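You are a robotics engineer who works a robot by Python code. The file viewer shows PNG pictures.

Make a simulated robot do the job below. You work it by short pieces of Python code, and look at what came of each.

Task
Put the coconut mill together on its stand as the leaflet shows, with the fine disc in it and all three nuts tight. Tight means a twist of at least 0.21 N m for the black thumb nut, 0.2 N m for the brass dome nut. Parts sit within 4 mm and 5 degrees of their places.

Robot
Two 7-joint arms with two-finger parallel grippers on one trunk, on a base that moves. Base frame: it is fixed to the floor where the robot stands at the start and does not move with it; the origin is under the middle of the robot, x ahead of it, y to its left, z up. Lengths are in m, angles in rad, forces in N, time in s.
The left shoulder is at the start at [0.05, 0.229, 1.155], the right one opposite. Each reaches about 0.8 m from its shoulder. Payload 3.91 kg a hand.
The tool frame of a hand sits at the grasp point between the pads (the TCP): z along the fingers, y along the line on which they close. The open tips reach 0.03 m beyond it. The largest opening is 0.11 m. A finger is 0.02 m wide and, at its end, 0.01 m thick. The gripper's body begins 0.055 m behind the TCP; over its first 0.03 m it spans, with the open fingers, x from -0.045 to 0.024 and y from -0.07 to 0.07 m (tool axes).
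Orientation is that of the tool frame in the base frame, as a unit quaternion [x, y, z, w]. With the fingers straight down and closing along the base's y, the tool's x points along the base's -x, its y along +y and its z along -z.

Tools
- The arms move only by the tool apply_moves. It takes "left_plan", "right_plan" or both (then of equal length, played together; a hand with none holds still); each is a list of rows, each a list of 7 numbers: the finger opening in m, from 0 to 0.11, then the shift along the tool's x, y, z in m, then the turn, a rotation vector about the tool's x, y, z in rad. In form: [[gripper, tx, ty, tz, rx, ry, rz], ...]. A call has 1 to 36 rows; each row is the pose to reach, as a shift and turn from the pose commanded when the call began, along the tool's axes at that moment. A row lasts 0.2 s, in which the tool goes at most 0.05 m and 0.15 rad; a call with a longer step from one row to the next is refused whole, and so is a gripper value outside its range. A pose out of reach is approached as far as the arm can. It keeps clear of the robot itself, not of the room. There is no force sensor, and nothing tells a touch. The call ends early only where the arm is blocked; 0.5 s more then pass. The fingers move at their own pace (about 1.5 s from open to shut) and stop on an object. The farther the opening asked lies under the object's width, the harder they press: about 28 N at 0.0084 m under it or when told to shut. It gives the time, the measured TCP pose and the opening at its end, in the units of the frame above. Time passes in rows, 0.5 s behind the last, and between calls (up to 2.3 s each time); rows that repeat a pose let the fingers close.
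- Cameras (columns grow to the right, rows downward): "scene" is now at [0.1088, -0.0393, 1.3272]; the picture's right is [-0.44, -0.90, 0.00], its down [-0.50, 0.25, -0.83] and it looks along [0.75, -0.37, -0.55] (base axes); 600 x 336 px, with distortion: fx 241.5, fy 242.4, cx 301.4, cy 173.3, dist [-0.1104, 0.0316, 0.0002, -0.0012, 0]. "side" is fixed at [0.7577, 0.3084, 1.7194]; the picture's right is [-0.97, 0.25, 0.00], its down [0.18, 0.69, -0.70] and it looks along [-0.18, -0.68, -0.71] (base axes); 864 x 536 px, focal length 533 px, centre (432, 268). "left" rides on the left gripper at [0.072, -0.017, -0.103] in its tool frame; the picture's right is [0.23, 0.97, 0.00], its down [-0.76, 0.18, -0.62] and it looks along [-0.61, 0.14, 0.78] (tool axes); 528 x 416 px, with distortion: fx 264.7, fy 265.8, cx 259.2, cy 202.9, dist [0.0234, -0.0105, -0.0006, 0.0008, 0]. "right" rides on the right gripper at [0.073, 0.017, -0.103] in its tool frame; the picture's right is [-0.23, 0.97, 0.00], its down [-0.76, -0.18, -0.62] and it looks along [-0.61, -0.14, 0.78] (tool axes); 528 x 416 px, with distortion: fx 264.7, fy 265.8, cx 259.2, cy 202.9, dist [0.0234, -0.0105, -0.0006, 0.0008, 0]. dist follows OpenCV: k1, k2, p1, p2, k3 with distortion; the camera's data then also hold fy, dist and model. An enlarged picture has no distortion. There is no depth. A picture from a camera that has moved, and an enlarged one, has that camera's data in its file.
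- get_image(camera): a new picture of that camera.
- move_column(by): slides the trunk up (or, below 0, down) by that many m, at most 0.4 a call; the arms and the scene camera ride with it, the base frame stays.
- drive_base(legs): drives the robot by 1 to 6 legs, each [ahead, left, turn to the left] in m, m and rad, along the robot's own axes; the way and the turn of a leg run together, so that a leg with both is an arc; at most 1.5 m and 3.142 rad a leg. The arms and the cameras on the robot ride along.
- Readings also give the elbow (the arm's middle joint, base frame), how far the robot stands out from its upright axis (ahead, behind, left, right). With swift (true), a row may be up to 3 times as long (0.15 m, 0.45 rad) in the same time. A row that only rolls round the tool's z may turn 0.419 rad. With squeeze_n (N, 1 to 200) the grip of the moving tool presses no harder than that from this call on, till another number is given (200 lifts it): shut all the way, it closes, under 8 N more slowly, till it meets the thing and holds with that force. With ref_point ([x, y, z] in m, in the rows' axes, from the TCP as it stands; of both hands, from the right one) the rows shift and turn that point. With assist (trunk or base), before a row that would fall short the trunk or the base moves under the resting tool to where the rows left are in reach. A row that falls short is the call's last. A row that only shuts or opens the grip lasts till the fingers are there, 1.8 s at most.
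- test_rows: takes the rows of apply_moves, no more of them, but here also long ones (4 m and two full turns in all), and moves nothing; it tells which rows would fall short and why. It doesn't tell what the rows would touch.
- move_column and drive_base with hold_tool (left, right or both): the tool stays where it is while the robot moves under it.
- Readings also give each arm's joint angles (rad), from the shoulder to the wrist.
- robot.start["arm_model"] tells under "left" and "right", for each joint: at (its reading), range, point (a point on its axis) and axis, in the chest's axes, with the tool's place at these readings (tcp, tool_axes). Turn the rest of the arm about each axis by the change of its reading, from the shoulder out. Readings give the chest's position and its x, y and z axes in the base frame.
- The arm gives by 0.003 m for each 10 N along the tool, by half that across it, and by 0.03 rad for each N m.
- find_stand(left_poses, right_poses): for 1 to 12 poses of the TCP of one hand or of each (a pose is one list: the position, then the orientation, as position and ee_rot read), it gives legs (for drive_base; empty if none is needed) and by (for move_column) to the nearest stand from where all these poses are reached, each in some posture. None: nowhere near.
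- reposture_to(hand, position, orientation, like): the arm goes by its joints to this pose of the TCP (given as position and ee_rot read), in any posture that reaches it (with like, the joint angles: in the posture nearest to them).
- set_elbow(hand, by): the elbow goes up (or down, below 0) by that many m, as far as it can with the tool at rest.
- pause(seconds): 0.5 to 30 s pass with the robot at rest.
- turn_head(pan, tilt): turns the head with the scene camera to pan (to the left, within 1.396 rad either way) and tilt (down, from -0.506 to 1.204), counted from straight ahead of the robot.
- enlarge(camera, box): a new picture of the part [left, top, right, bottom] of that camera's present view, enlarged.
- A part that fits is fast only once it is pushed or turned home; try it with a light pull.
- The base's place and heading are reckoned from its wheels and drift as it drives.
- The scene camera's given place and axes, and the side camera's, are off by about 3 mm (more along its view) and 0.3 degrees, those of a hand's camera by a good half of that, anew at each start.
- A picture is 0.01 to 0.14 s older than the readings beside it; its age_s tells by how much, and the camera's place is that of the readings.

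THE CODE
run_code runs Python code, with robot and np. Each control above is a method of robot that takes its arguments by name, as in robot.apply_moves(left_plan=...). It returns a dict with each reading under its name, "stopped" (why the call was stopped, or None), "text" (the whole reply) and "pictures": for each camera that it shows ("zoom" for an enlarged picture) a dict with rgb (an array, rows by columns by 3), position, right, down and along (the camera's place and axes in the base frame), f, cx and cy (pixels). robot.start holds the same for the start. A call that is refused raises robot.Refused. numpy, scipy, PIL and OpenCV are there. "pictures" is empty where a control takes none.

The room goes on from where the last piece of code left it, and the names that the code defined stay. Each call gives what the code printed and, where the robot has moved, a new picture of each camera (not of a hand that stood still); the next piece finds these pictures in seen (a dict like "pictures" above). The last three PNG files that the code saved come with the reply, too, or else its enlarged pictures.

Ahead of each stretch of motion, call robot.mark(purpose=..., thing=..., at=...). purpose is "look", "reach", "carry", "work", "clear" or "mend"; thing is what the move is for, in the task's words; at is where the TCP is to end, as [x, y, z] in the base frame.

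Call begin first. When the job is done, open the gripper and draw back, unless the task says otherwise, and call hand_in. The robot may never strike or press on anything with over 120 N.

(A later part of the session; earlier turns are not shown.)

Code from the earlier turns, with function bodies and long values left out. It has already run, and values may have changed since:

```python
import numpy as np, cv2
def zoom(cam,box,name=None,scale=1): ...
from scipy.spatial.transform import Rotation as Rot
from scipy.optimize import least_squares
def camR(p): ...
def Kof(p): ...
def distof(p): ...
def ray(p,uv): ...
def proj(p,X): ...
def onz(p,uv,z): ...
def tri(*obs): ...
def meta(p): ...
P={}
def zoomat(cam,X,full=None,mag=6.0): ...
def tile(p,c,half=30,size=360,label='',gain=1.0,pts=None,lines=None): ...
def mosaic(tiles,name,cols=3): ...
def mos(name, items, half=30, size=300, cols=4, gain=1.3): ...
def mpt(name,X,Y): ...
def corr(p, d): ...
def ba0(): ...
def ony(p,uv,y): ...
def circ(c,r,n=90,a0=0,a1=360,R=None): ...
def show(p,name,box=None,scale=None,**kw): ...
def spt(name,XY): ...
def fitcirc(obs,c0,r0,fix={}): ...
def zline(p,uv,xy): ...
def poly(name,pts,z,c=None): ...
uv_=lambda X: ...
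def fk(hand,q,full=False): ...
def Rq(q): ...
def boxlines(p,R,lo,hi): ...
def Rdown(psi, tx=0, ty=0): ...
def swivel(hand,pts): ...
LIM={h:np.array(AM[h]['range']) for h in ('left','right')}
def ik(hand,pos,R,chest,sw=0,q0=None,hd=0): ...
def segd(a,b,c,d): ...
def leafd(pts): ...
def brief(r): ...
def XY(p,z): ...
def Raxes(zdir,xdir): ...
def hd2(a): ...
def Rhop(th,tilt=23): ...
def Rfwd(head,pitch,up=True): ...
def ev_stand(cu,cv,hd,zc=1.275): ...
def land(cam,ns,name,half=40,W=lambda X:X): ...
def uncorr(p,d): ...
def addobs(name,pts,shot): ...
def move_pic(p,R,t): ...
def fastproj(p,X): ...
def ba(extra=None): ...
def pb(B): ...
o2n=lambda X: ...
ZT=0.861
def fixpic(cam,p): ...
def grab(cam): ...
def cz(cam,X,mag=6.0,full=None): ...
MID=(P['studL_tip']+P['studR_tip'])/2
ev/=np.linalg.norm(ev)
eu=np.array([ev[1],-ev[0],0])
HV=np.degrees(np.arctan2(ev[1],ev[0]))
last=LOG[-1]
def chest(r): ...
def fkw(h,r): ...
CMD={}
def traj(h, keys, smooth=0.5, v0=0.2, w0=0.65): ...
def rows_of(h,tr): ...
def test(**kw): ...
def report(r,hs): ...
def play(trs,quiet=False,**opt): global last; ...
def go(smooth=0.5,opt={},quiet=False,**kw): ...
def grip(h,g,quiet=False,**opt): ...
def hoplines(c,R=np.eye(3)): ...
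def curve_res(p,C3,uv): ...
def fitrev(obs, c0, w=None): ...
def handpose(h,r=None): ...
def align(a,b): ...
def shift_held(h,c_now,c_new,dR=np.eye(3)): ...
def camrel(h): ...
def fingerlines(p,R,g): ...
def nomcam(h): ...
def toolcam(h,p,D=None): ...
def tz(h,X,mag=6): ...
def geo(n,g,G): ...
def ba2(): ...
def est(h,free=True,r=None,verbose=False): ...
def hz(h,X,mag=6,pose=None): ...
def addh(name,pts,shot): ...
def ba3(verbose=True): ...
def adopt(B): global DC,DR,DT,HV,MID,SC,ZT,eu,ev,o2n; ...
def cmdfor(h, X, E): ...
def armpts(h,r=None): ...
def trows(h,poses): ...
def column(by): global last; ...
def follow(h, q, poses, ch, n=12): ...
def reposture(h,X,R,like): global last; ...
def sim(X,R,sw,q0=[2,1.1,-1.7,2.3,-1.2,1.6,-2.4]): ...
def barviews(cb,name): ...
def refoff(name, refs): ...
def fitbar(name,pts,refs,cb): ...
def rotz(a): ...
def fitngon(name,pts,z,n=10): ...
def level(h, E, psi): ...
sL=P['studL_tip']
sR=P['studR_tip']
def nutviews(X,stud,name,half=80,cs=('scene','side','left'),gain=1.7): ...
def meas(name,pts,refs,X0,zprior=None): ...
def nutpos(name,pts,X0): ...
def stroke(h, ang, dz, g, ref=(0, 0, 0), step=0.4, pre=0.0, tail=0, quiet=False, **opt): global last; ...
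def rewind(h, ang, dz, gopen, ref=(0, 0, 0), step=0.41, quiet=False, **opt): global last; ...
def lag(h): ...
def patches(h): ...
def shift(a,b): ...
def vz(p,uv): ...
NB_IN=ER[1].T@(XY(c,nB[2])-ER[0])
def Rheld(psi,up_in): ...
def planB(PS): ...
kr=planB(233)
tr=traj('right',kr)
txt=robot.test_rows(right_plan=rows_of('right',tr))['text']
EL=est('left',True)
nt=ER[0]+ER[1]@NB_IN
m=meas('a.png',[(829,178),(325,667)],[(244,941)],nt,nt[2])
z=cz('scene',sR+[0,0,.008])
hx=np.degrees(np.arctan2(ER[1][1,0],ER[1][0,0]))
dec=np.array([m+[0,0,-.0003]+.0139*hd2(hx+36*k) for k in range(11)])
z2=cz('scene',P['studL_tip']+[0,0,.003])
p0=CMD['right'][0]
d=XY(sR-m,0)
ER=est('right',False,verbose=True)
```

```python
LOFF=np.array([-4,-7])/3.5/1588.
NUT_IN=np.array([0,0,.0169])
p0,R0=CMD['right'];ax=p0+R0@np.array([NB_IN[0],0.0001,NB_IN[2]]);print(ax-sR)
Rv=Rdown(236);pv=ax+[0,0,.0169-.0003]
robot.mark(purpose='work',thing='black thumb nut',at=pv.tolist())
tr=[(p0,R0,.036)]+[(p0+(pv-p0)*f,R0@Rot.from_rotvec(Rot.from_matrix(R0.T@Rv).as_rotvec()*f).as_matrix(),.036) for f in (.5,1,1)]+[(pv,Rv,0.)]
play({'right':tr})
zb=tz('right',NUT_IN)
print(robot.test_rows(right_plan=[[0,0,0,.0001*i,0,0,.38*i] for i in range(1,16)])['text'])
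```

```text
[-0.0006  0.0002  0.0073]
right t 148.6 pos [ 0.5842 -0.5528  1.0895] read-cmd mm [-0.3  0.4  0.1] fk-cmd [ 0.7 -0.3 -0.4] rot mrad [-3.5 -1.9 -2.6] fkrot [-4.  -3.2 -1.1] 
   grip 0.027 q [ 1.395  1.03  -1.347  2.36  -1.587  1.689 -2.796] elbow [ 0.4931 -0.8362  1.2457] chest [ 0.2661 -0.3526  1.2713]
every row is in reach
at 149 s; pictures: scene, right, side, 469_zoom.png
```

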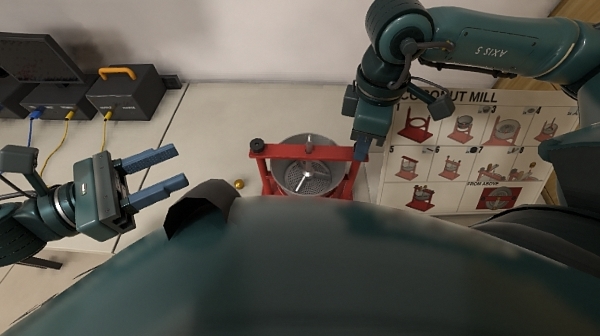

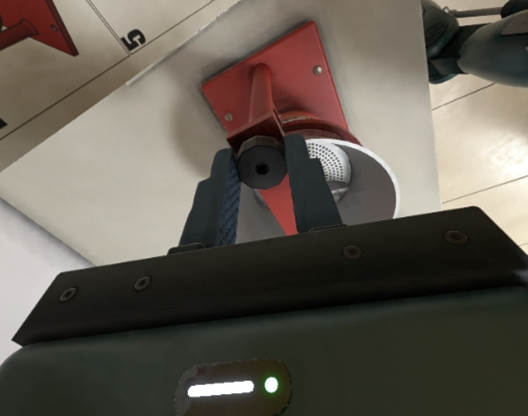

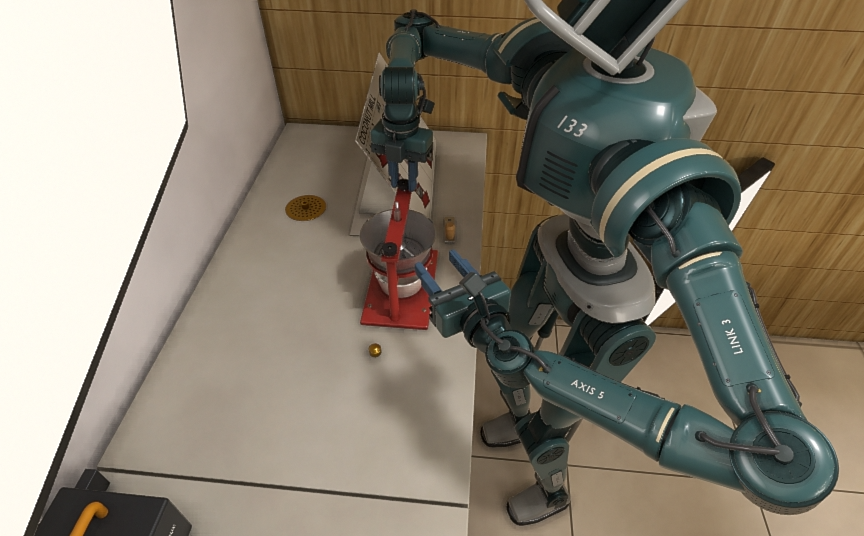

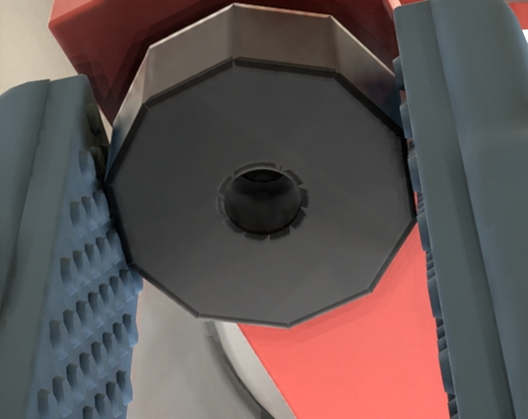

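```python
import inspect
robot.mark(purpose='work',thing='black thumb nut',at=[0.5845,-0.5532,1.085])
stroke('right',np.radians(324),.0009,0.0,pre=.0008)
lag('right')
nutviews(sR+[0,0,.005],'studR_tip','a.png',cs=('side','left'),half=90)
```

```text
right t 152.2 pos [ 0.5843 -0.5536  1.0881] read-cmd mm [-0.2 -0.4  0.4] fk-cmd [0.7 0.4 1.6] rot mrad [ 1.5 -4.2 -1. ] fkrot [ 0.9 -2.  -0. ] 
   grip 0.027 q [ 1.363  1.033 -1.318  2.361 -1.595  1.696  2.852] elbow [ 0.4883 -0.8372  1.244 ] chest [ 0.2664 -0.3513  1.2731]
lag mrad [-1.  -0.  -0.8] mean -0.6
at 152 s; pictures: scene, right, side, a.png
```

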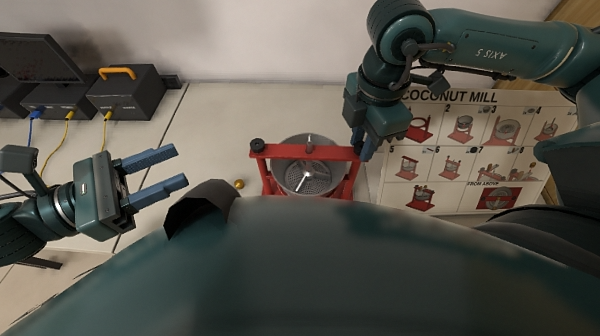

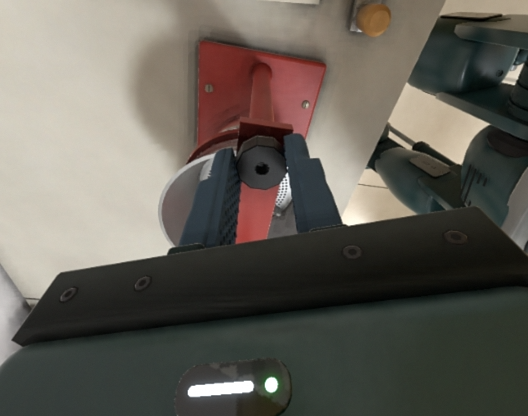

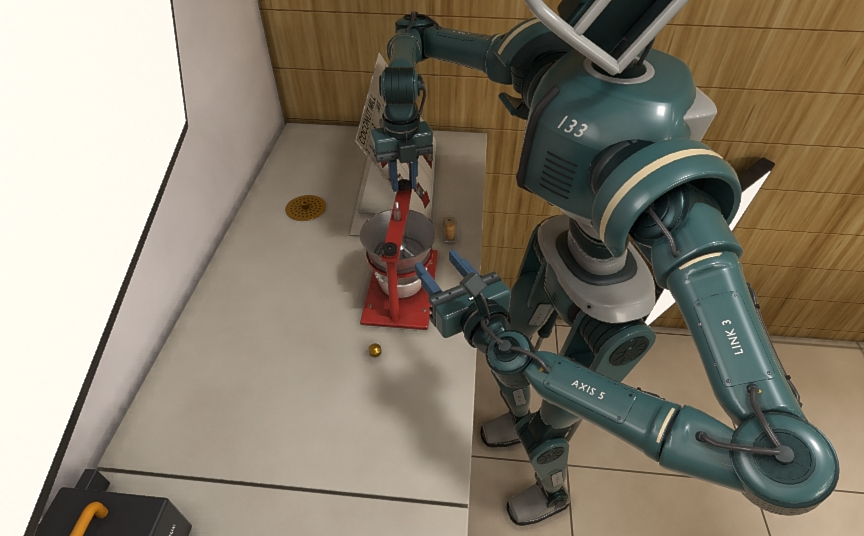

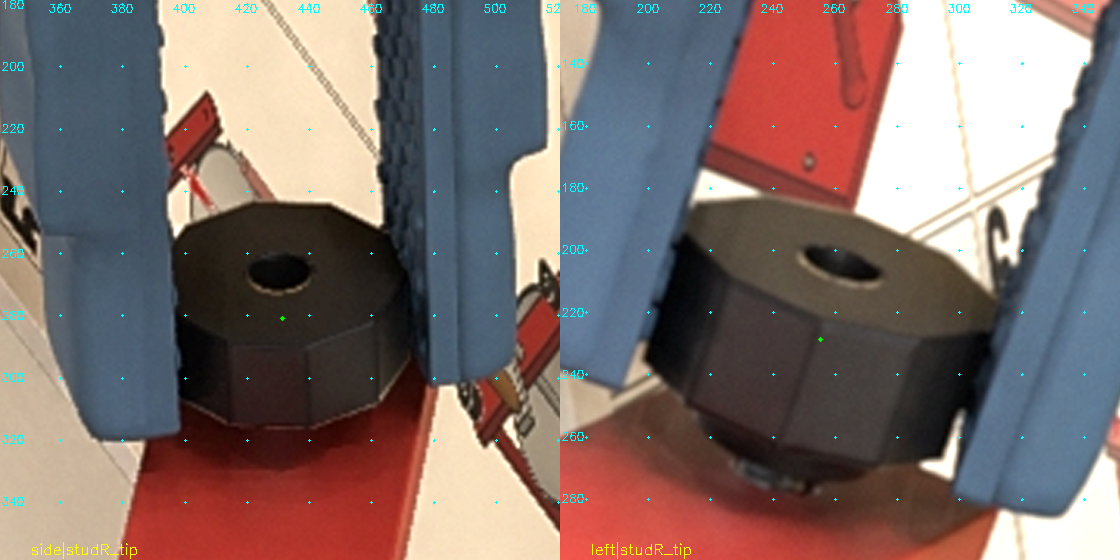

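```python
nutpos('a.png',[(280,272),(841,264)],sR)
print(P['studR_tip'],P['studL_tip'])
```

```text
z on axis [(np.float64(1.07169), np.float64(0.01)), (np.float64(1.07141), np.float64(0.11))] cmd nut top 1.071
[ 0.5851 -0.5533  1.0655] [ 0.65   -0.3773  1.0655]
at 152 s; pictures: none, as the robot has not moved
```

```python
for i in range(2):
    rewind('right',np.radians(324),0.,.037,quiet=True)
    stroke('right',np.radians(324),.0009,0.0)
    lag('right')
nutviews(sR+[0,0,.005],'studR_tip','a.png',cs=('side','left'),half=90)
```

```text
right t 160.5 pos [ 0.5856 -0.5521  1.0854] read-cmd mm [ 1.1  1.1 -1.4] fk-cmd [ 1.7 -2.3 -0.3] rot mrad [-1.3 -4.3 -3.8] fkrot [-0.3 -3.3 -2.5] 
   grip 0.0261 q [ 1.353  1.031 -1.321  2.361 -1.609  1.693  2.855] elbow [ 0.4908 -0.8379  1.2409] chest [ 0.2671 -0.3544  1.2739]
lag mrad [-3.8 -2.5 -1.5] mean -2.6
right t 168.7 pos [ 0.5857 -0.5545  1.085 ] read-cmd mm [ 1.2 -1.3 -0.9] fk-cmd [-0.2 -0.6 -0.2] rot mrad [-0.1  5.7 -1. ] fkrot [-1.8  3.7  0.6] 
   grip 0.0252 q [ 1.335  1.028 -1.307  2.358 -1.611  1.702  2.85 ] elbow [ 0.4916 -0.8354  1.2371] chest [ 0.2657 -0.3525  1.2746]
lag mrad [-1.   0.6  0.3] mean -0.0
at 169 s; pictures: scene, right, side, a.png
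```

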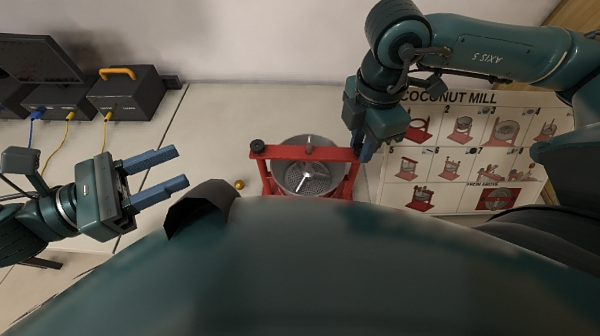

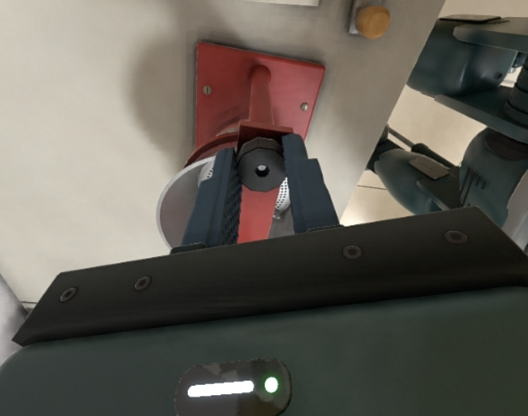

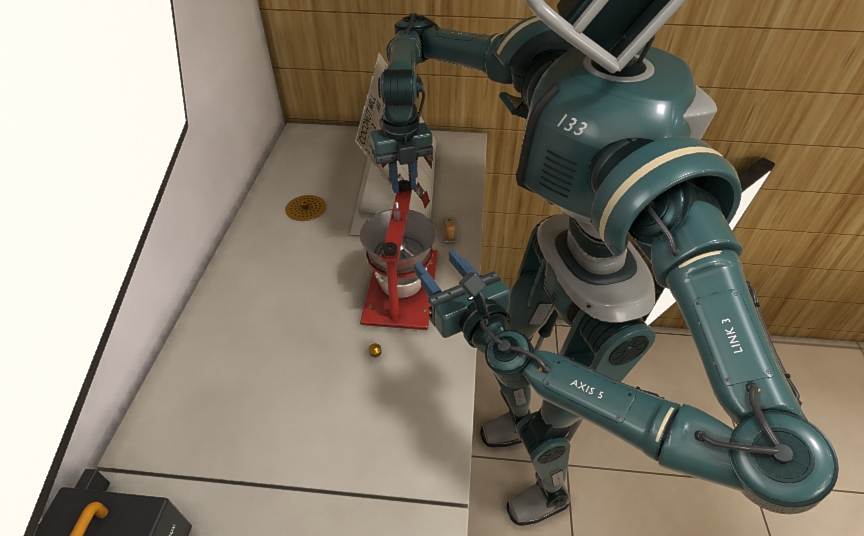

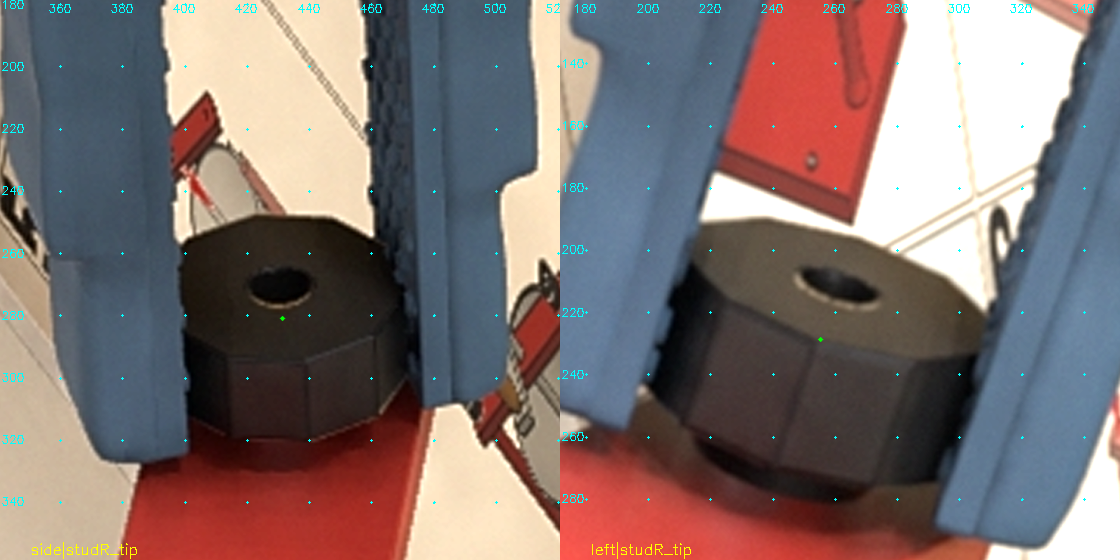

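```python
nutpos('a.png',[(280,286),(837,285)],sR)
print(CMD['right'][0])
ER=est('right',False,verbose=True);print(ER[0])
```

```text
z on axis [(np.float64(1.06981), np.float64(0.06)), (np.float64(1.06971), np.float64(0.35))] cmd nut top 1.0692
[ 0.5845 -0.5532  1.0859]
[[ 1.2 -1.3 -0.9 -0.1  5.7 -1. ]
 [-0.2 -0.6 -0.2 -1.8  3.7  0.6]
 [-0.2 -0.6  1.  -0.7  2.1  0.3]]
[ 0.5848 -0.554   1.0859]
at 169 s; pictures: none, as the robot has not moved
```

```python
rewind('right',np.radians(324),-.0003,.037,quiet=True)
stroke('right',np.radians(324),.0009,0.0)
lag('right')
nutviews(sR+[0,0,.005],'studR_tip','a.png',cs=('side','left'),half=90)
```

```text
right t 176.6 pos [ 0.5852 -0.5532  1.0862] read-cmd mm [ 0.7 -0.   0.9] fk-cmd [-0.4 -0.3  0.2] rot mrad [ 0.  -2.8 -3.8] fkrot [ 0.4 -1.9 -3.1] 
   grip 0.0252 q [ 1.342  1.03  -1.304  2.36  -1.606  1.702  2.854] elbow [ 0.4873 -0.8368  1.2381] chest [ 0.265  -0.3521  1.2716]
lag mrad [-3.8 -3.1 -1.4] mean -2.8
at 177 s; pictures: scene, side, a.png
```

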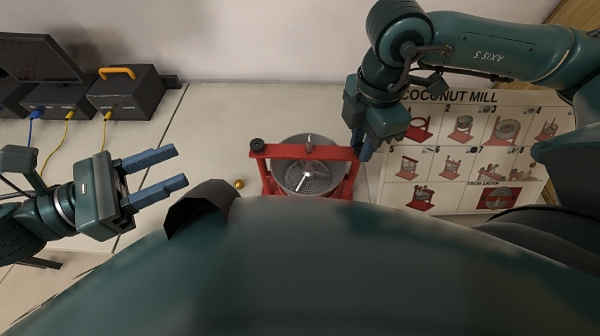

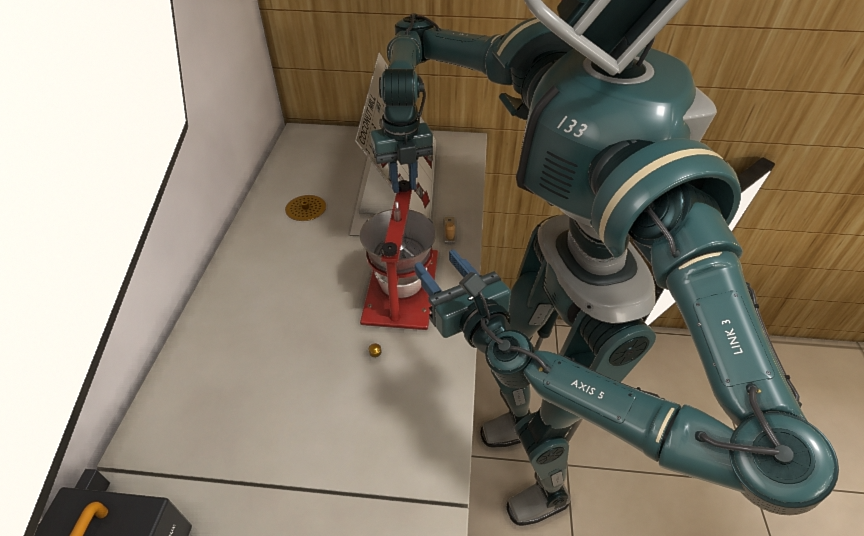

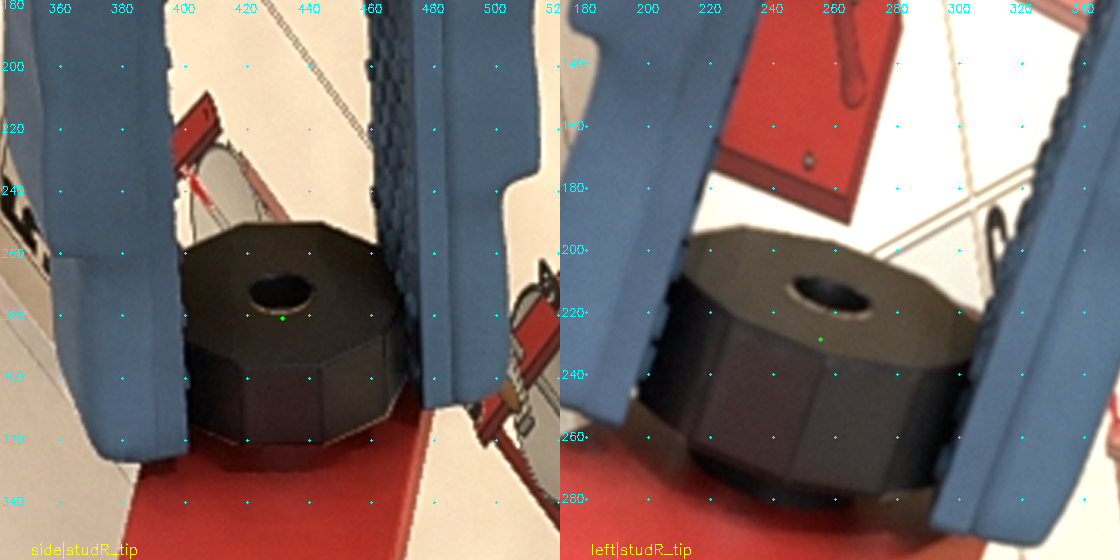

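```python
nutpos('a.png',[(281,293),(830,295)],sR)
rewind('right',np.radians(324),-.0005,.037,quiet=True)
stroke('right',np.radians(270),.0007,0.0,step=.36)
lag('right')
nutviews(sR+[0,0,.005],'studR_tip','a.png',cs=('side','left'),half=90)
```

```text
z on axis [(np.float64(1.06887), np.float64(0.01)), (np.float64(1.06876), np.float64(0.06))] cmd nut top 1.0686
right t 184.4 pos [ 0.5838 -0.5521  1.0853] read-cmd mm [-0.7  1.1  0.2] fk-cmd [0.2 0.9 0.1] rot mrad [ 1.3 -2.5  6.9] fkrot [ 3.  -4.3  5.9] 
   grip 0.0273 q [ 1.337  1.031 -1.307  2.365 -1.614  1.695  1.906] elbow [ 0.4912 -0.8371  1.2395] chest [ 0.2665 -0.3518  1.2732]
lag mrad [6.9 5.9 6.2] mean 6.3
at 184 s; pictures: scene, right, side, a.png
```

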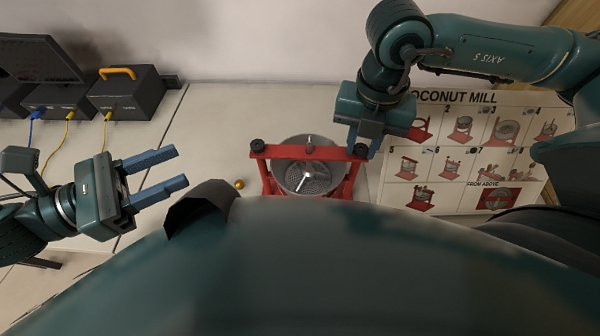

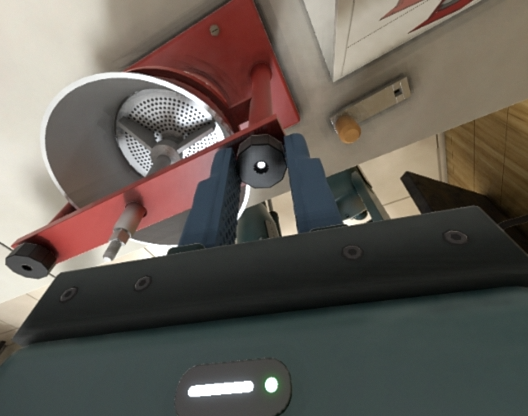

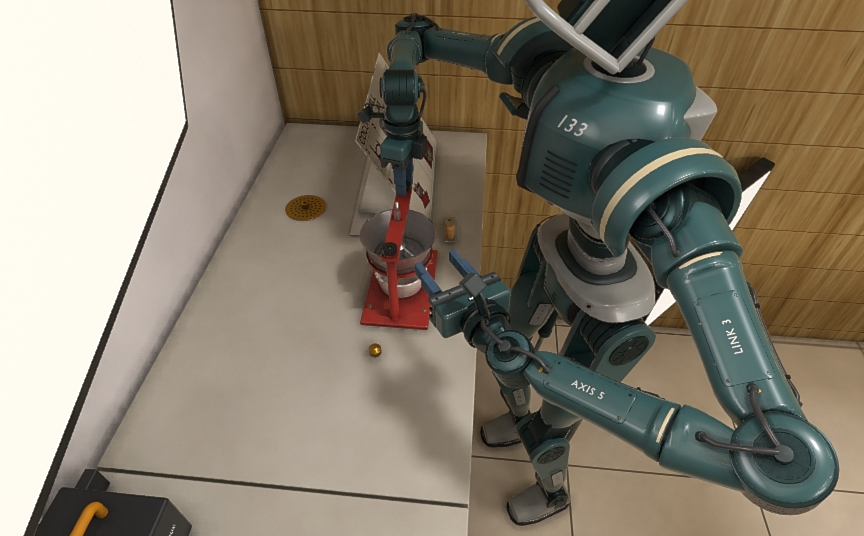

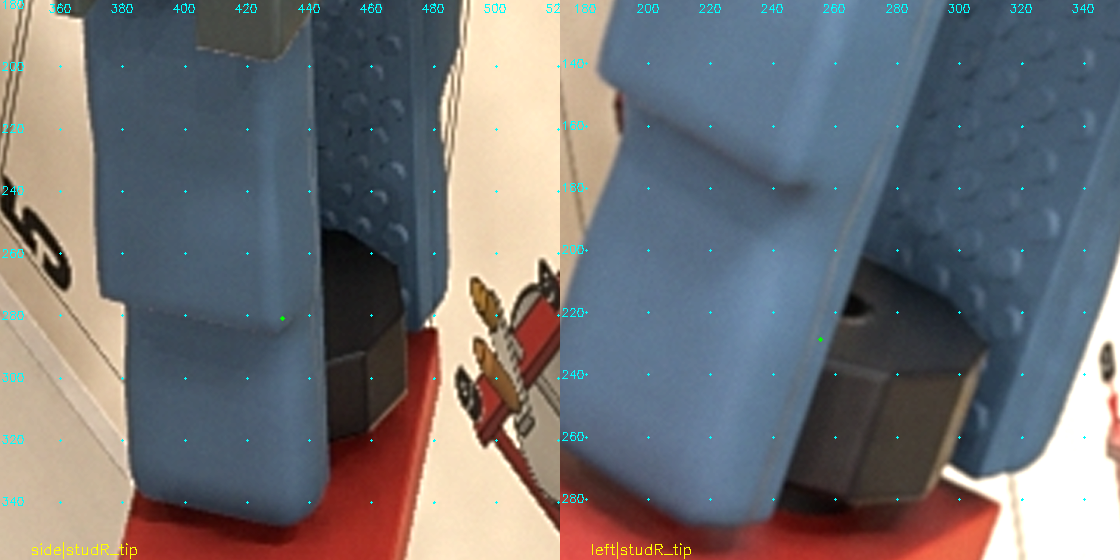

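```python
z0=hz('left',sR+[0,0,.0],6,EL);s0=cz('side',sR)
stroke('right',np.radians(54),0.,0.0,step=.25)
lag('right')
z1=hz('left',sR+[0,0,.0],6,EL);s1=cz('side',sR)
mos('a.png',[('l0',z0,proj(z0,sR),[]),('l1',z1,proj(z1,sR),[]),('s0',s0,proj(s0,sR),[]),('s1',s1,proj(s1,sR),[])],half=90,size=500,cols=2,gain=2.2)
```

```text
right t 185.9 pos [ 0.5853 -0.5545  1.0839] read-cmd mm [ 0.8 -1.3 -1.2] fk-cmd [ 0.3  0.3 -0.8] rot mrad [ 2.9 -2.8 -1. ] fkrot [-0.4 -1.3  0.2] 
   grip 0.0265 q [ 1.337  1.028 -1.304  2.36  -1.611  1.702  2.852] elbow [ 0.4925 -0.8367  1.2371] chest [ 0.2658 -0.3519  1.2718]
lag mrad [-1.   0.2  2.5] mean 0.6
at 186 s; pictures: scene, right, side, a.png
```

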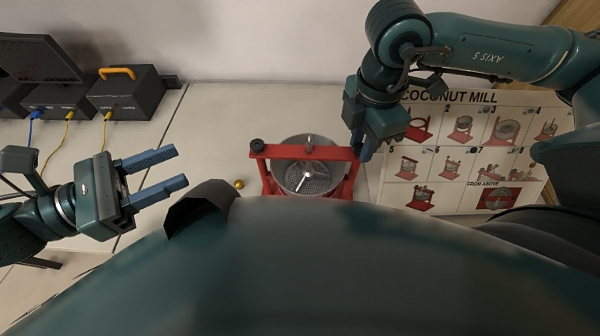

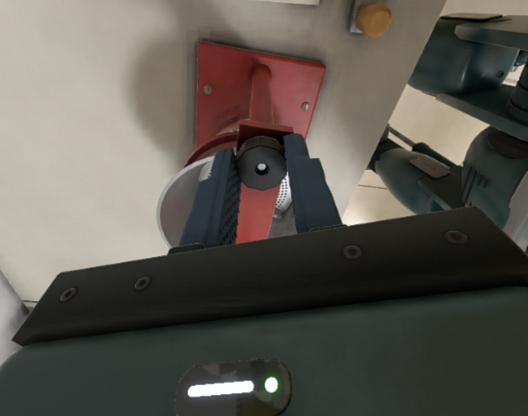

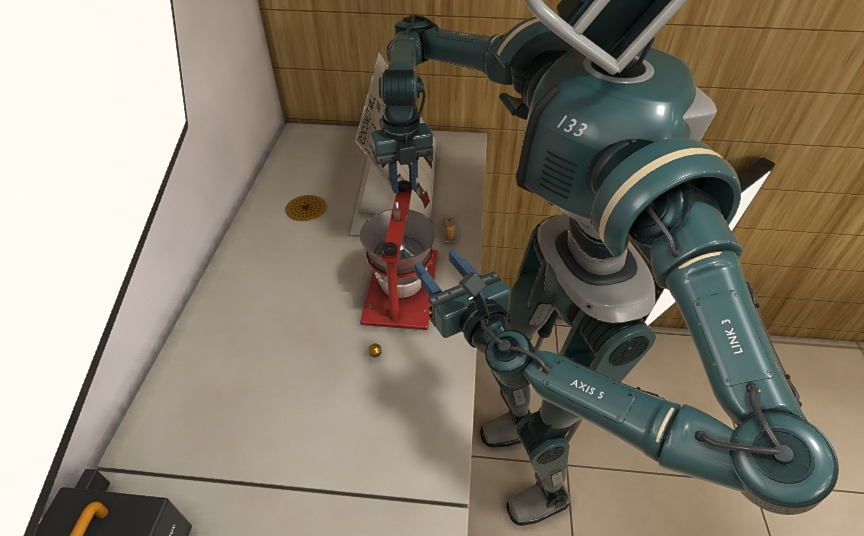

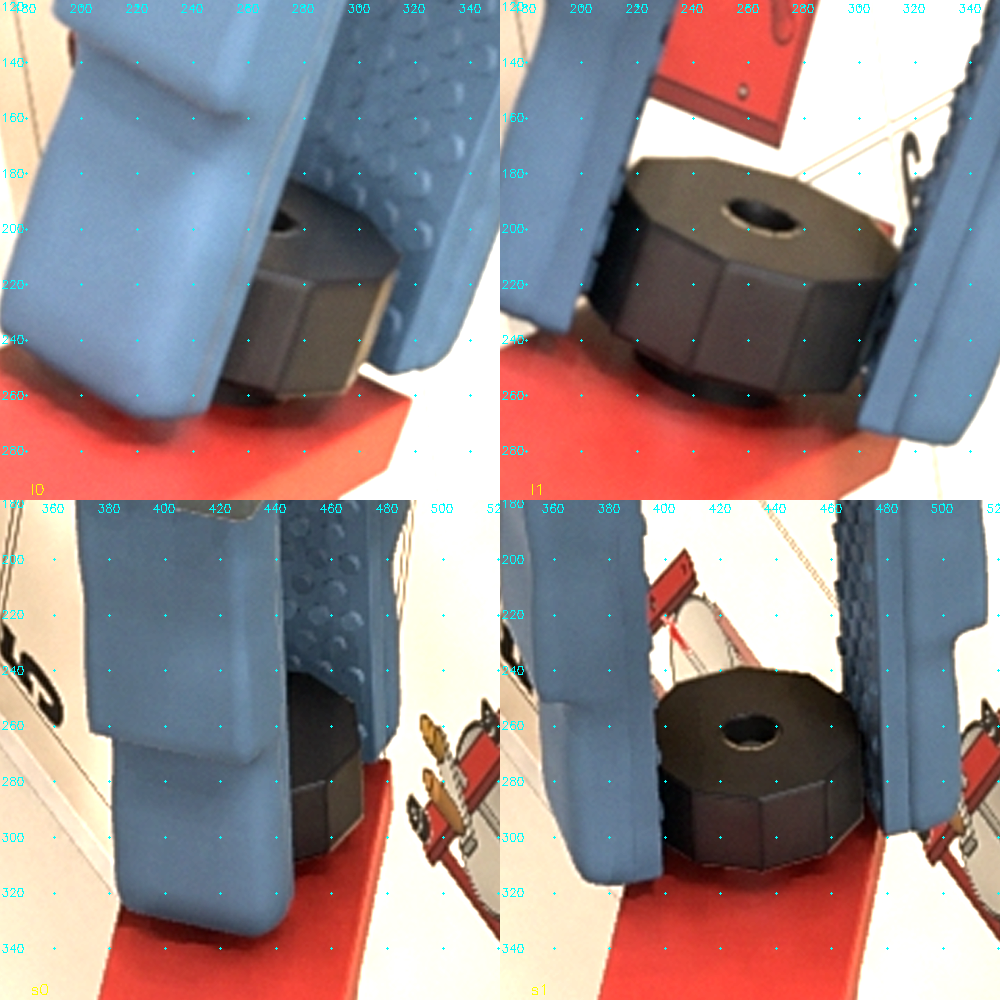

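```python
l,p,uv=mpt('a.png',751,732);print(l,zline(p,uv,sR[:2]))
l,p,uv=mpt('a.png',762,216);print(l,zline(p,uv-LOFF*p['f'],sR[:2]))
TIP=np.array([0.617,-0.466,1.096])
it=[]
for c_ in('scene','side'):
    z=cz(c_,TIP-[0,0,.012]);it.append((c_,z,proj(z,TIP-[0,0,.012]),proj(z,[TIP])))
z=hz('left',TIP-[0,0,.012],6,EL);it.append(('left',z,proj(z,TIP-[0,0,.012]),proj(z,[TIP])))
z=cz('scene',np.r_[MID[:2],0.97]);it.append(('scene2',z,proj(z,np.r_[MID[:2],0.97]),[]))
mos('b.png',it,half=110,size=600,cols=2,gain=1.4)
```

```text
s1 (array([ 0.5851, -0.5533,  1.0683]), np.float64(9.934100286157696e-06))
l1 (array([ 0.5848, -0.5533,  1.0684]), np.float64(0.0003253172132032574))
at 186 s; pictures: b.png
```

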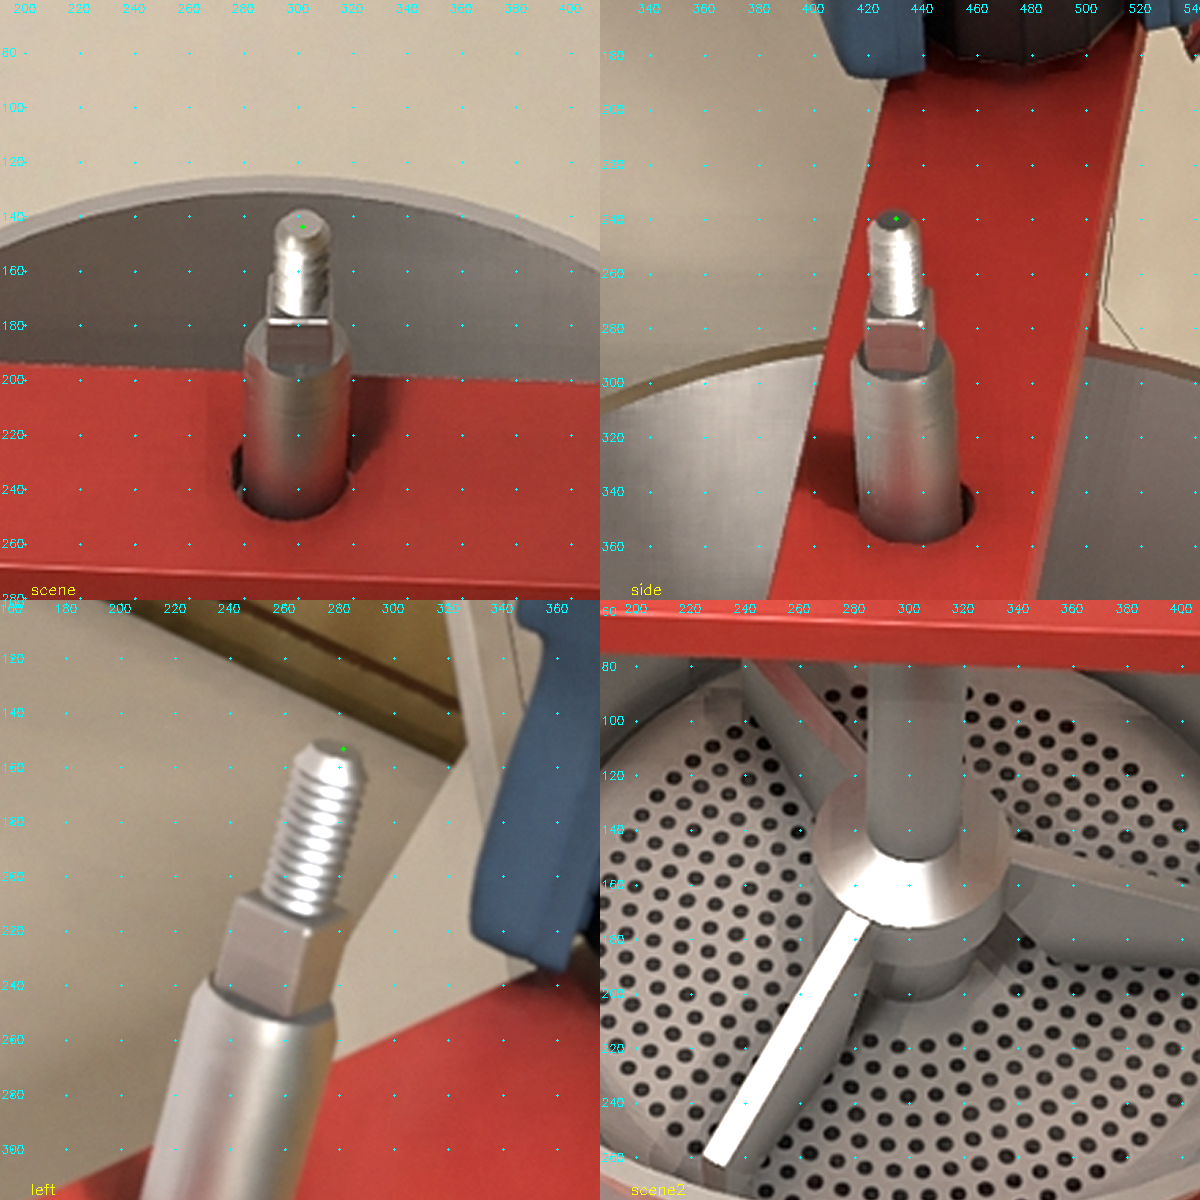

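```python
Q=TIP-[0,0,.013]
it=[]
for c_ in('scene','side'):
    z=cz(c_,Q);it.append((c_,z,proj(z,Q),[]))
z=hz('left',Q,6,EL);it.append(('left',z,proj(z,Q)+[0,0],[]))
mos('b.png',it[:2],half=36,size=720,cols=2,gain=1.3)
mos('c.png',it[2:],half=70,size=840,cols=1,gain=1.3)
print(LOFF)
```

```text
[-0.0007 -0.0013]
at 186 s; pictures: b.png, c.png
```

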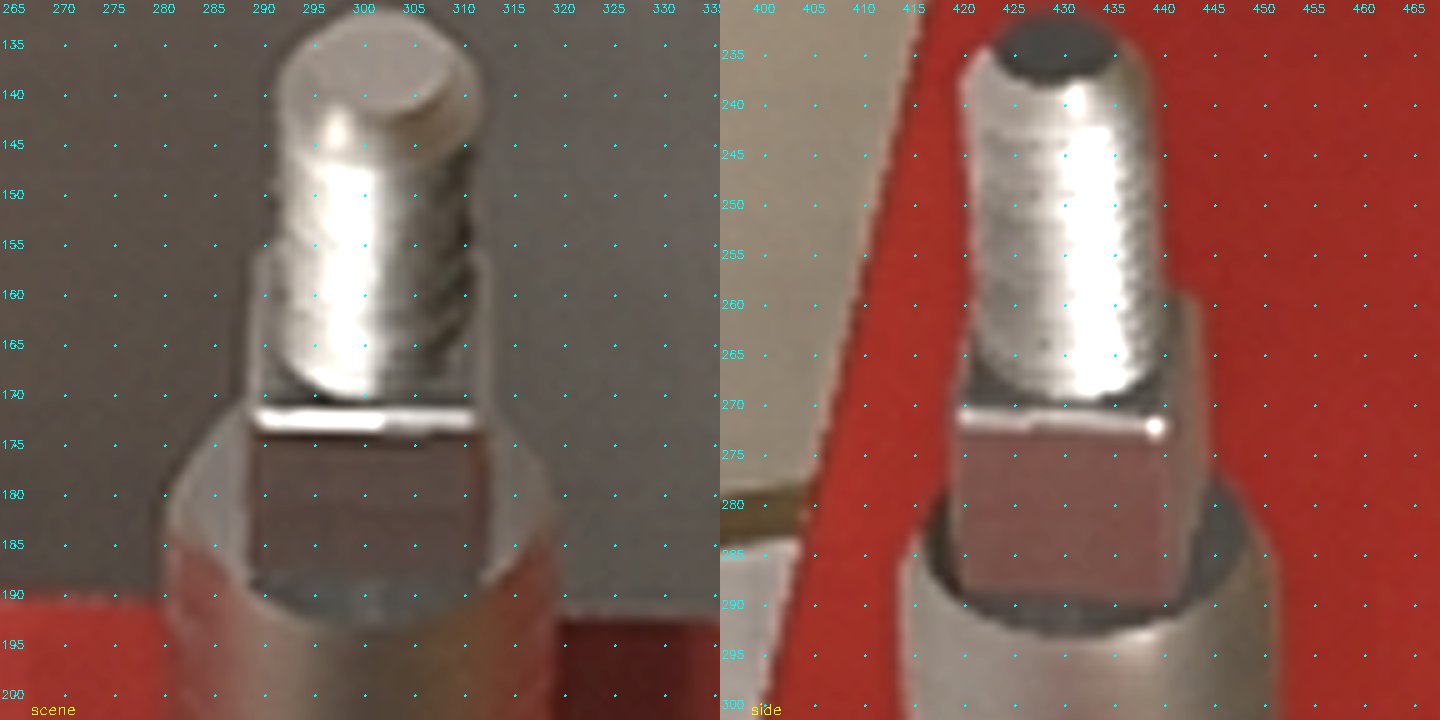

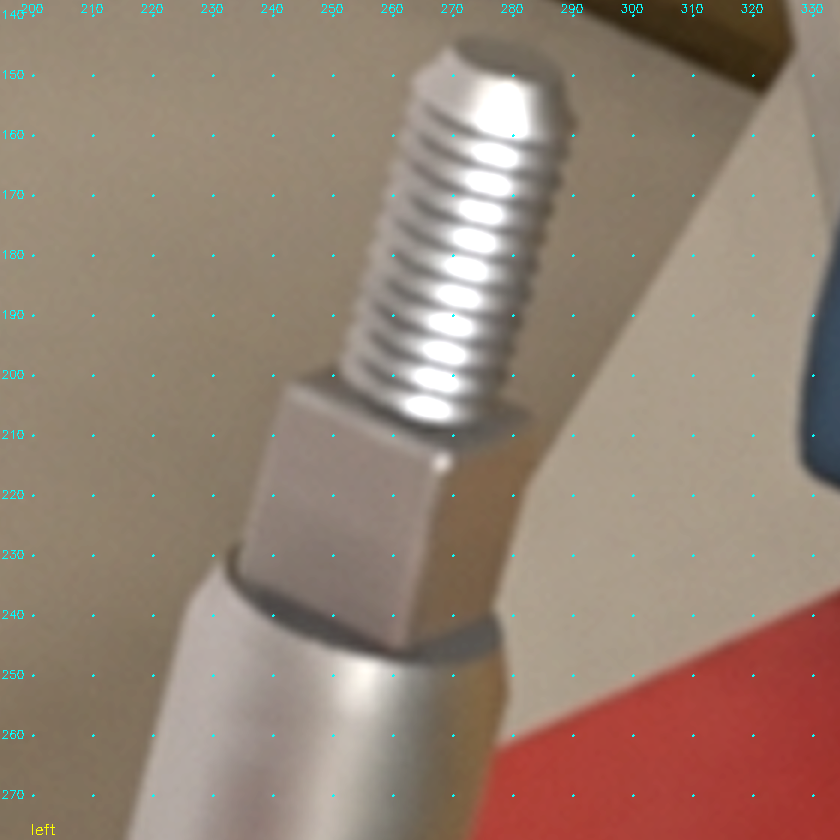

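```python
def sqc(x,su,sv,top):
    c=np.array([x[0],x[1],x[3] if top else x[4]]);a=np.radians(x[2])
    ev_=np.array([np.cos(a),np.sin(a),0]);eu_=np.array([np.sin(a),-np.cos(a),0])
    return c+(su*eu_+sv*ev_)*x[5]/2
print(eu,ev)
obs=[('b.png',(248,420),(-1,1,1)),('b.png',(490,424),(-1,-1,1)),('b.png',(246,574),(-1,1,0)),('b.png',(486,580),(-1,-1,0)),('b.png',(252,250),(1,1,1)),('b.png',(490,254),(1,-1,1)),
('b.png',(953,415),(1,1,1)),('b.png',(1166,428),(-1,1,1)),('b.png',(1199,295),(-1,-1,1)),('b.png',(960,588),(1,1,0)),('b.png',(1172,602),(-1,1,0)),
('c.png',(287,381),(1,1,1)),('c.png',(443,461),(-1,1,1)),('c.png',(536,416),(-1,-1,1)),('c.png',(236,578),(1,1,0)),('c.png',(402,652),(-1,1,0)),('c.png',(494,612),(-1,-1,0))]
O=[]
for n_,q,s in obs:
    l,p,uv=mpt(n_,*q);O.append((l,p,uv,s))
def res(x):
    r=[]
    for l,p,uv,s in O:
        X=sqc(x,*s);off={'scene':x[6:8],'side':x[8:10],'left':x[10:12]}[l]
        r.append(((proj(p,X)-uv)*np.linalg.norm(X-p['position'])/p['f']+off)/.0001)
    return np.r_[np.concatenate(r),x[6:10]/.0003,x[10:12]/.0006]
s=least_squares(res,[.617,-.466,HV,1.083,1.076,.007,0,0,0,0,0,0],x_scale=[1e-3,1e-3,1,1e-3,1e-3,1e-3]+[1e-3]*6)
print(np.round(s.x,5),np.round(s.fun,1));SQ=s.x.copy()
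ob=[mpt('b.png',385,62)[1:],mpt('b.png',1057,50)[1:],mpt('c.png',503,58)[1:]]
print(tri(*ob))
```

```text
[ 0.9382 -0.346   0.    ] [0.346  0.9382 0.    ]
[ 0.6174 -0.4661 70.7318  1.0836  1.0766  0.0068  0.0001 -0.0001  0.0001  0.0001 -0.0001  0.    ] [ 1.6  0.9 -1.5  1.3  1.1  0.3 -2.4  0.1  1.8 -1.5 -0.7 -1.1 -0.8  0.4  0.2 -0.1 -1.6 -1.4  0.5  0.9  1.5  0.1 -0.7  0.7  1.8  0.   2.6  1.4 -0.1
 -1.4 -2.2  0.3 -1.3 -1.   0.2 -0.2  0.2  0.2 -0.2  0. ]
(array([ 0.6175, -0.4662,  1.0957]), [0.13, 0.24, 0.18])
at 186 s; pictures: none, as the robot has not moved
```

```python
print(LIM['right'])
CH=np.array(last['chest_position']) if 'chest_position' in last else None
print([k for k in last.keys()])
Hc=P['crankhole'].copy()
z=cz('side',Hc+[.008,.03,.005]);
ER=est('right',False)
z2=hz('right',Hc+[.008,.03,.0],3,ER)
mos('b.png',[('side',z,proj(z,Hc+[.008,.03,.005]),proj(z,[Hc])),('right',z2,(264,208),proj(z2,[Hc]))],half=130,size=700,cols=2,gain=1.4)
```

```text
[[-1.1519  2.9671]
 [-0.4014  2.5656]
 [-2.5656  2.5656]
 [ 0.0349  2.5133]
 [-2.8623  2.8623]
 [-2.0071  2.0071]
 [-3.002   3.002 ]]
['stopped', 'text', 'time_s', 'left_position', 'left_ee_rot', 'left_gripper_width', 'left_joint angles', 'left_elbow', 'right_position', 'right_ee_rot', 'right_gripper_width', 'right_joint angles', 'right_elbow', "right joints allow a turn about the tool's z of", 'trunk travel left (down, up)', 'robot x, y, heading', 'stands out', 'chest position', 'chest axes', 'head pan, tilt', 'pictures']
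at 186 s; pictures: b.png
```

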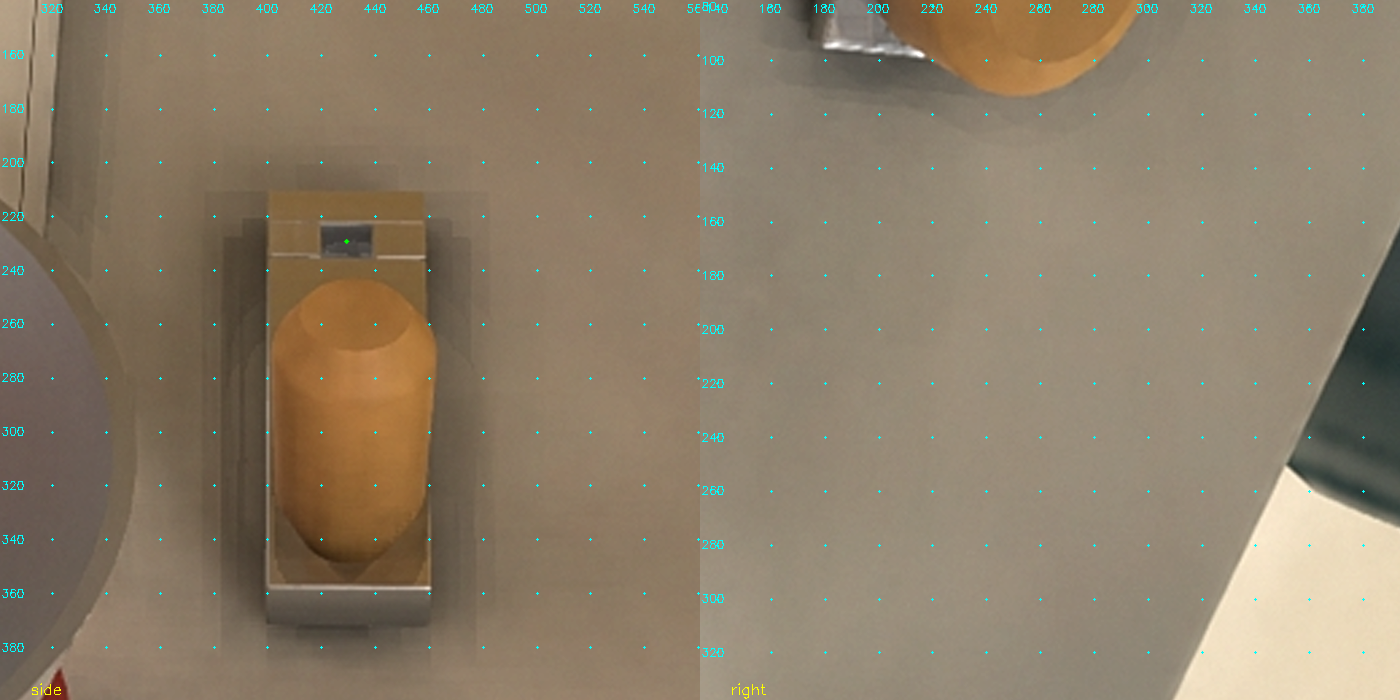

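```python
pts=[(268,191),(424,191),(268,587),(431,588)]
W=np.array([onz(mpt('b.png',*q)[1],mpt('b.png',*q)[2],ZT+.008) for q in pts]);print(W)
a=(W[2]+W[3]-W[0]-W[1])/2;print('len',np.linalg.norm(a),'head',np.degrees(np.arctan2(a[1],a[0])),'w',np.linalg.norm(W[0]-W[1]),np.linalg.norm(W[2]-W[3]))
print(onz(*mpt('b.png',346.5,241)[1:],ZT+.008))
CH=np.array(last['chest position']);q=np.array(last['right_joint angles'])
print(armpts('right'))
ck=np.array([np.cos(np.radians(74.4)),np.sin(np.radians(74.4)),0])
G=Hc+ck*.024;G[2]=ZT+.0312
cd=np.array([np.cos(np.radians(160.7)),np.sin(np.radians(160.7)),0])
Gp=np.r_[SQ[:2],0]+cd*.024;Gp[2]=1.0766+.0312
for psi in (254.4,74.4):
    mid=272+(psi-272 if psi>200 else 162.4)*.5
    poses=[(CMD['right'][0]+[0,0,.03],Rdown(272)),(np.array([.49,-.60,1.10]),Rdown(mid)),(np.r_[G[:2],1.0],Rdown(psi)),(G,Rdown(psi)),(np.r_[G[:2],1.1],Rdown(psi+20)),(Gp+[0,0,.03],Rdown(psi+86.3)),(Gp,Rdown(psi+86.3))]
    print(psi)
    for qq,(X,R) in zip(follow('right',q,poses,CH),poses):
        p_,R_,pp=fk('right',qq,True);pp=pp+CH
        print(np.round(qq,2),'err',round(np.linalg.norm(p_+CH-X)*1000,1),'elb',np.round(pp[3],3),'leaf',round(leafd(pp),3))
```

```text
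[[ 0.4654 -0.6612  0.8687]
 [ 0.4423 -0.6552  0.8687]
 [ 0.4894 -0.575   0.8687]
 [ 0.4665 -0.5688  0.8687]]
len 0.08962560660067706 head 74.42833837701792 w 0.023901946225863207 0.02378021321596042
[ 0.457  -0.6468  0.8687]
[[ 0.3163 -0.5163  1.2718]
 [ 0.3165 -0.5807  1.2718]
 [ 0.3635 -0.6603  1.2606]
 [ 0.4904 -0.8357  1.2358]
 [ 0.5337 -0.7485  1.2475]
 [ 0.5846 -0.5528  1.2743]
 [ 0.5846 -0.5528  1.2193]]
254.4
[ 1.4   1.01 -1.25  2.35 -1.51  1.76  2.86] err 0.0 elb [ 0.494 -0.834  1.248] leaf 0.162
[ 0.7   1.12 -0.52  2.51 -1.46  2.01  2.95] err 27.0 elb [ 0.422 -0.855  1.172] leaf 0.175
[-0.2   0.9  -0.03  2.51 -2.06  2.01  2.66] err 29.2 elb [ 0.297 -0.823  1.077] leaf 0.154
[-0.53  0.84 -0.17  2.45 -2.56  1.63  2.55] err 0.0 elb [ 0.227 -0.81   1.081] leaf 0.153
[ 0.53  1.39 -0.39  2.51 -1.37  1.83  2.56] err 38.7 elb [ 0.364 -0.884  1.226] leaf 0.206
[ 1.27  0.56 -1.05  2.21 -1.57  2.01  1.92] err 0.0 elb [ 0.579 -0.73   1.201] leaf 0.094
[ 1.21  0.58 -1.1   2.23 -1.66  1.96  1.89] err 0.0 elb [ 0.571 -0.736  1.185] leaf 0.086
74.4
[ 1.4   1.01 -1.25  2.35 -1.51  1.76  2.86] err 0.0 elb [ 0.494 -0.834  1.248] leaf 0.162
[ 0.7   1.12 -0.52  2.51 -1.46  2.01  1.37] err 27.0 elb [ 0.422 -0.855  1.172] leaf 0.175
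[-0.2   0.9  -0.03  2.51 -2.06  2.01 -0.48] err 29.3 elb [ 0.297 -0.823  1.077] leaf 0.154
[-0.53  0.84 -0.17  2.45 -2.56  1.63 -0.6 ] err 0.0 elb [ 0.227 -0.809  1.081] leaf 0.153
[ 0.53  1.39 -0.39  2.51 -1.37  1.83 -0.58] err 38.7 elb [ 0.364 -0.884  1.226] leaf 0.206
[ 1.27  0.56 -1.05  2.21 -1.57  2.01 -1.22] err 0.0 elb [ 0.579 -0.73   1.201] leaf 0.094
[ 1.21  0.58 -1.1   2.23 -1.66  1.96 -1.25] err 0.0 elb [ 0.571 -0.736  1.185] leaf 0.086
at 186 s; pictures: none, as the robot has not moved
```

```python
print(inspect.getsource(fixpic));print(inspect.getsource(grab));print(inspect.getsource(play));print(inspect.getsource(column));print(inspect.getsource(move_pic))
import types
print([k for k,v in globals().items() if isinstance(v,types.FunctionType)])
sd=fixpic('side',grab('side'))
for q in [(650,325),(690,290),(660,295)]: print(q,onz(sd,np.array(q,float),0.))
z=fixpic('side',zoom('side',[560,120,864,420]));show(z,'b.png')
```

```text
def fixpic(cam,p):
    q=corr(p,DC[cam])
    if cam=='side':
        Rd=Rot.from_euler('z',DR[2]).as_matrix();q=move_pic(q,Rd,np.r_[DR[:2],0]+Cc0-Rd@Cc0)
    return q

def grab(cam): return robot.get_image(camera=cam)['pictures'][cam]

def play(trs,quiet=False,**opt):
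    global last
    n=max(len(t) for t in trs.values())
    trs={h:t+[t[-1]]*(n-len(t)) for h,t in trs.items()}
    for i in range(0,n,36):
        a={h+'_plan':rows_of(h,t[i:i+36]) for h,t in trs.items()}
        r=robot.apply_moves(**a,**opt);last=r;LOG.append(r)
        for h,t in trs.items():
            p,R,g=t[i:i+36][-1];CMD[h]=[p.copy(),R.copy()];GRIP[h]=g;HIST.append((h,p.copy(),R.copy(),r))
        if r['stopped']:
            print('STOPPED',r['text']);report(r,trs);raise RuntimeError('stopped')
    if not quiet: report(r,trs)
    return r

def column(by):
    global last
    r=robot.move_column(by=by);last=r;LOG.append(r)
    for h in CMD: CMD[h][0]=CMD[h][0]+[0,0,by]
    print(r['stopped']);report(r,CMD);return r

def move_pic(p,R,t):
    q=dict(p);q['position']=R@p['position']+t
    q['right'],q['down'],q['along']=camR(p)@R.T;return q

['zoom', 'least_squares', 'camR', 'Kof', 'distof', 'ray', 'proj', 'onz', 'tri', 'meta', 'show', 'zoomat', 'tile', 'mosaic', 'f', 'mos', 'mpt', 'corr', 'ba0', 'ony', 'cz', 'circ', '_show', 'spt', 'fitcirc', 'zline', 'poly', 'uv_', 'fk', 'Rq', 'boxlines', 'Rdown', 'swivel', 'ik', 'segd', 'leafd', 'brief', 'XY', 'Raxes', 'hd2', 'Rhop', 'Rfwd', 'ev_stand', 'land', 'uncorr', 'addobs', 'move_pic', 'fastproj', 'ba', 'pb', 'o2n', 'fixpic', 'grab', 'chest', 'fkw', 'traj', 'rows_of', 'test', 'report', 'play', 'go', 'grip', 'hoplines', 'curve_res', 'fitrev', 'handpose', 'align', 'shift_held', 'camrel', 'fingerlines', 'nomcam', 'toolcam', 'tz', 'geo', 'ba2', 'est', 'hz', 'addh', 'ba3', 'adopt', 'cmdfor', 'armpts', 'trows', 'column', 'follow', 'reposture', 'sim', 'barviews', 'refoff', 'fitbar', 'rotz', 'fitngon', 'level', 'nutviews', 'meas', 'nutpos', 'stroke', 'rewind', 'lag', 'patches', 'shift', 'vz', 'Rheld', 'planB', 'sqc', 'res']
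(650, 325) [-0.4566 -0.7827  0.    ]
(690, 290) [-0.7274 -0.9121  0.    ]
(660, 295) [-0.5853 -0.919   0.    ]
at 186 s; pictures: b.png
```

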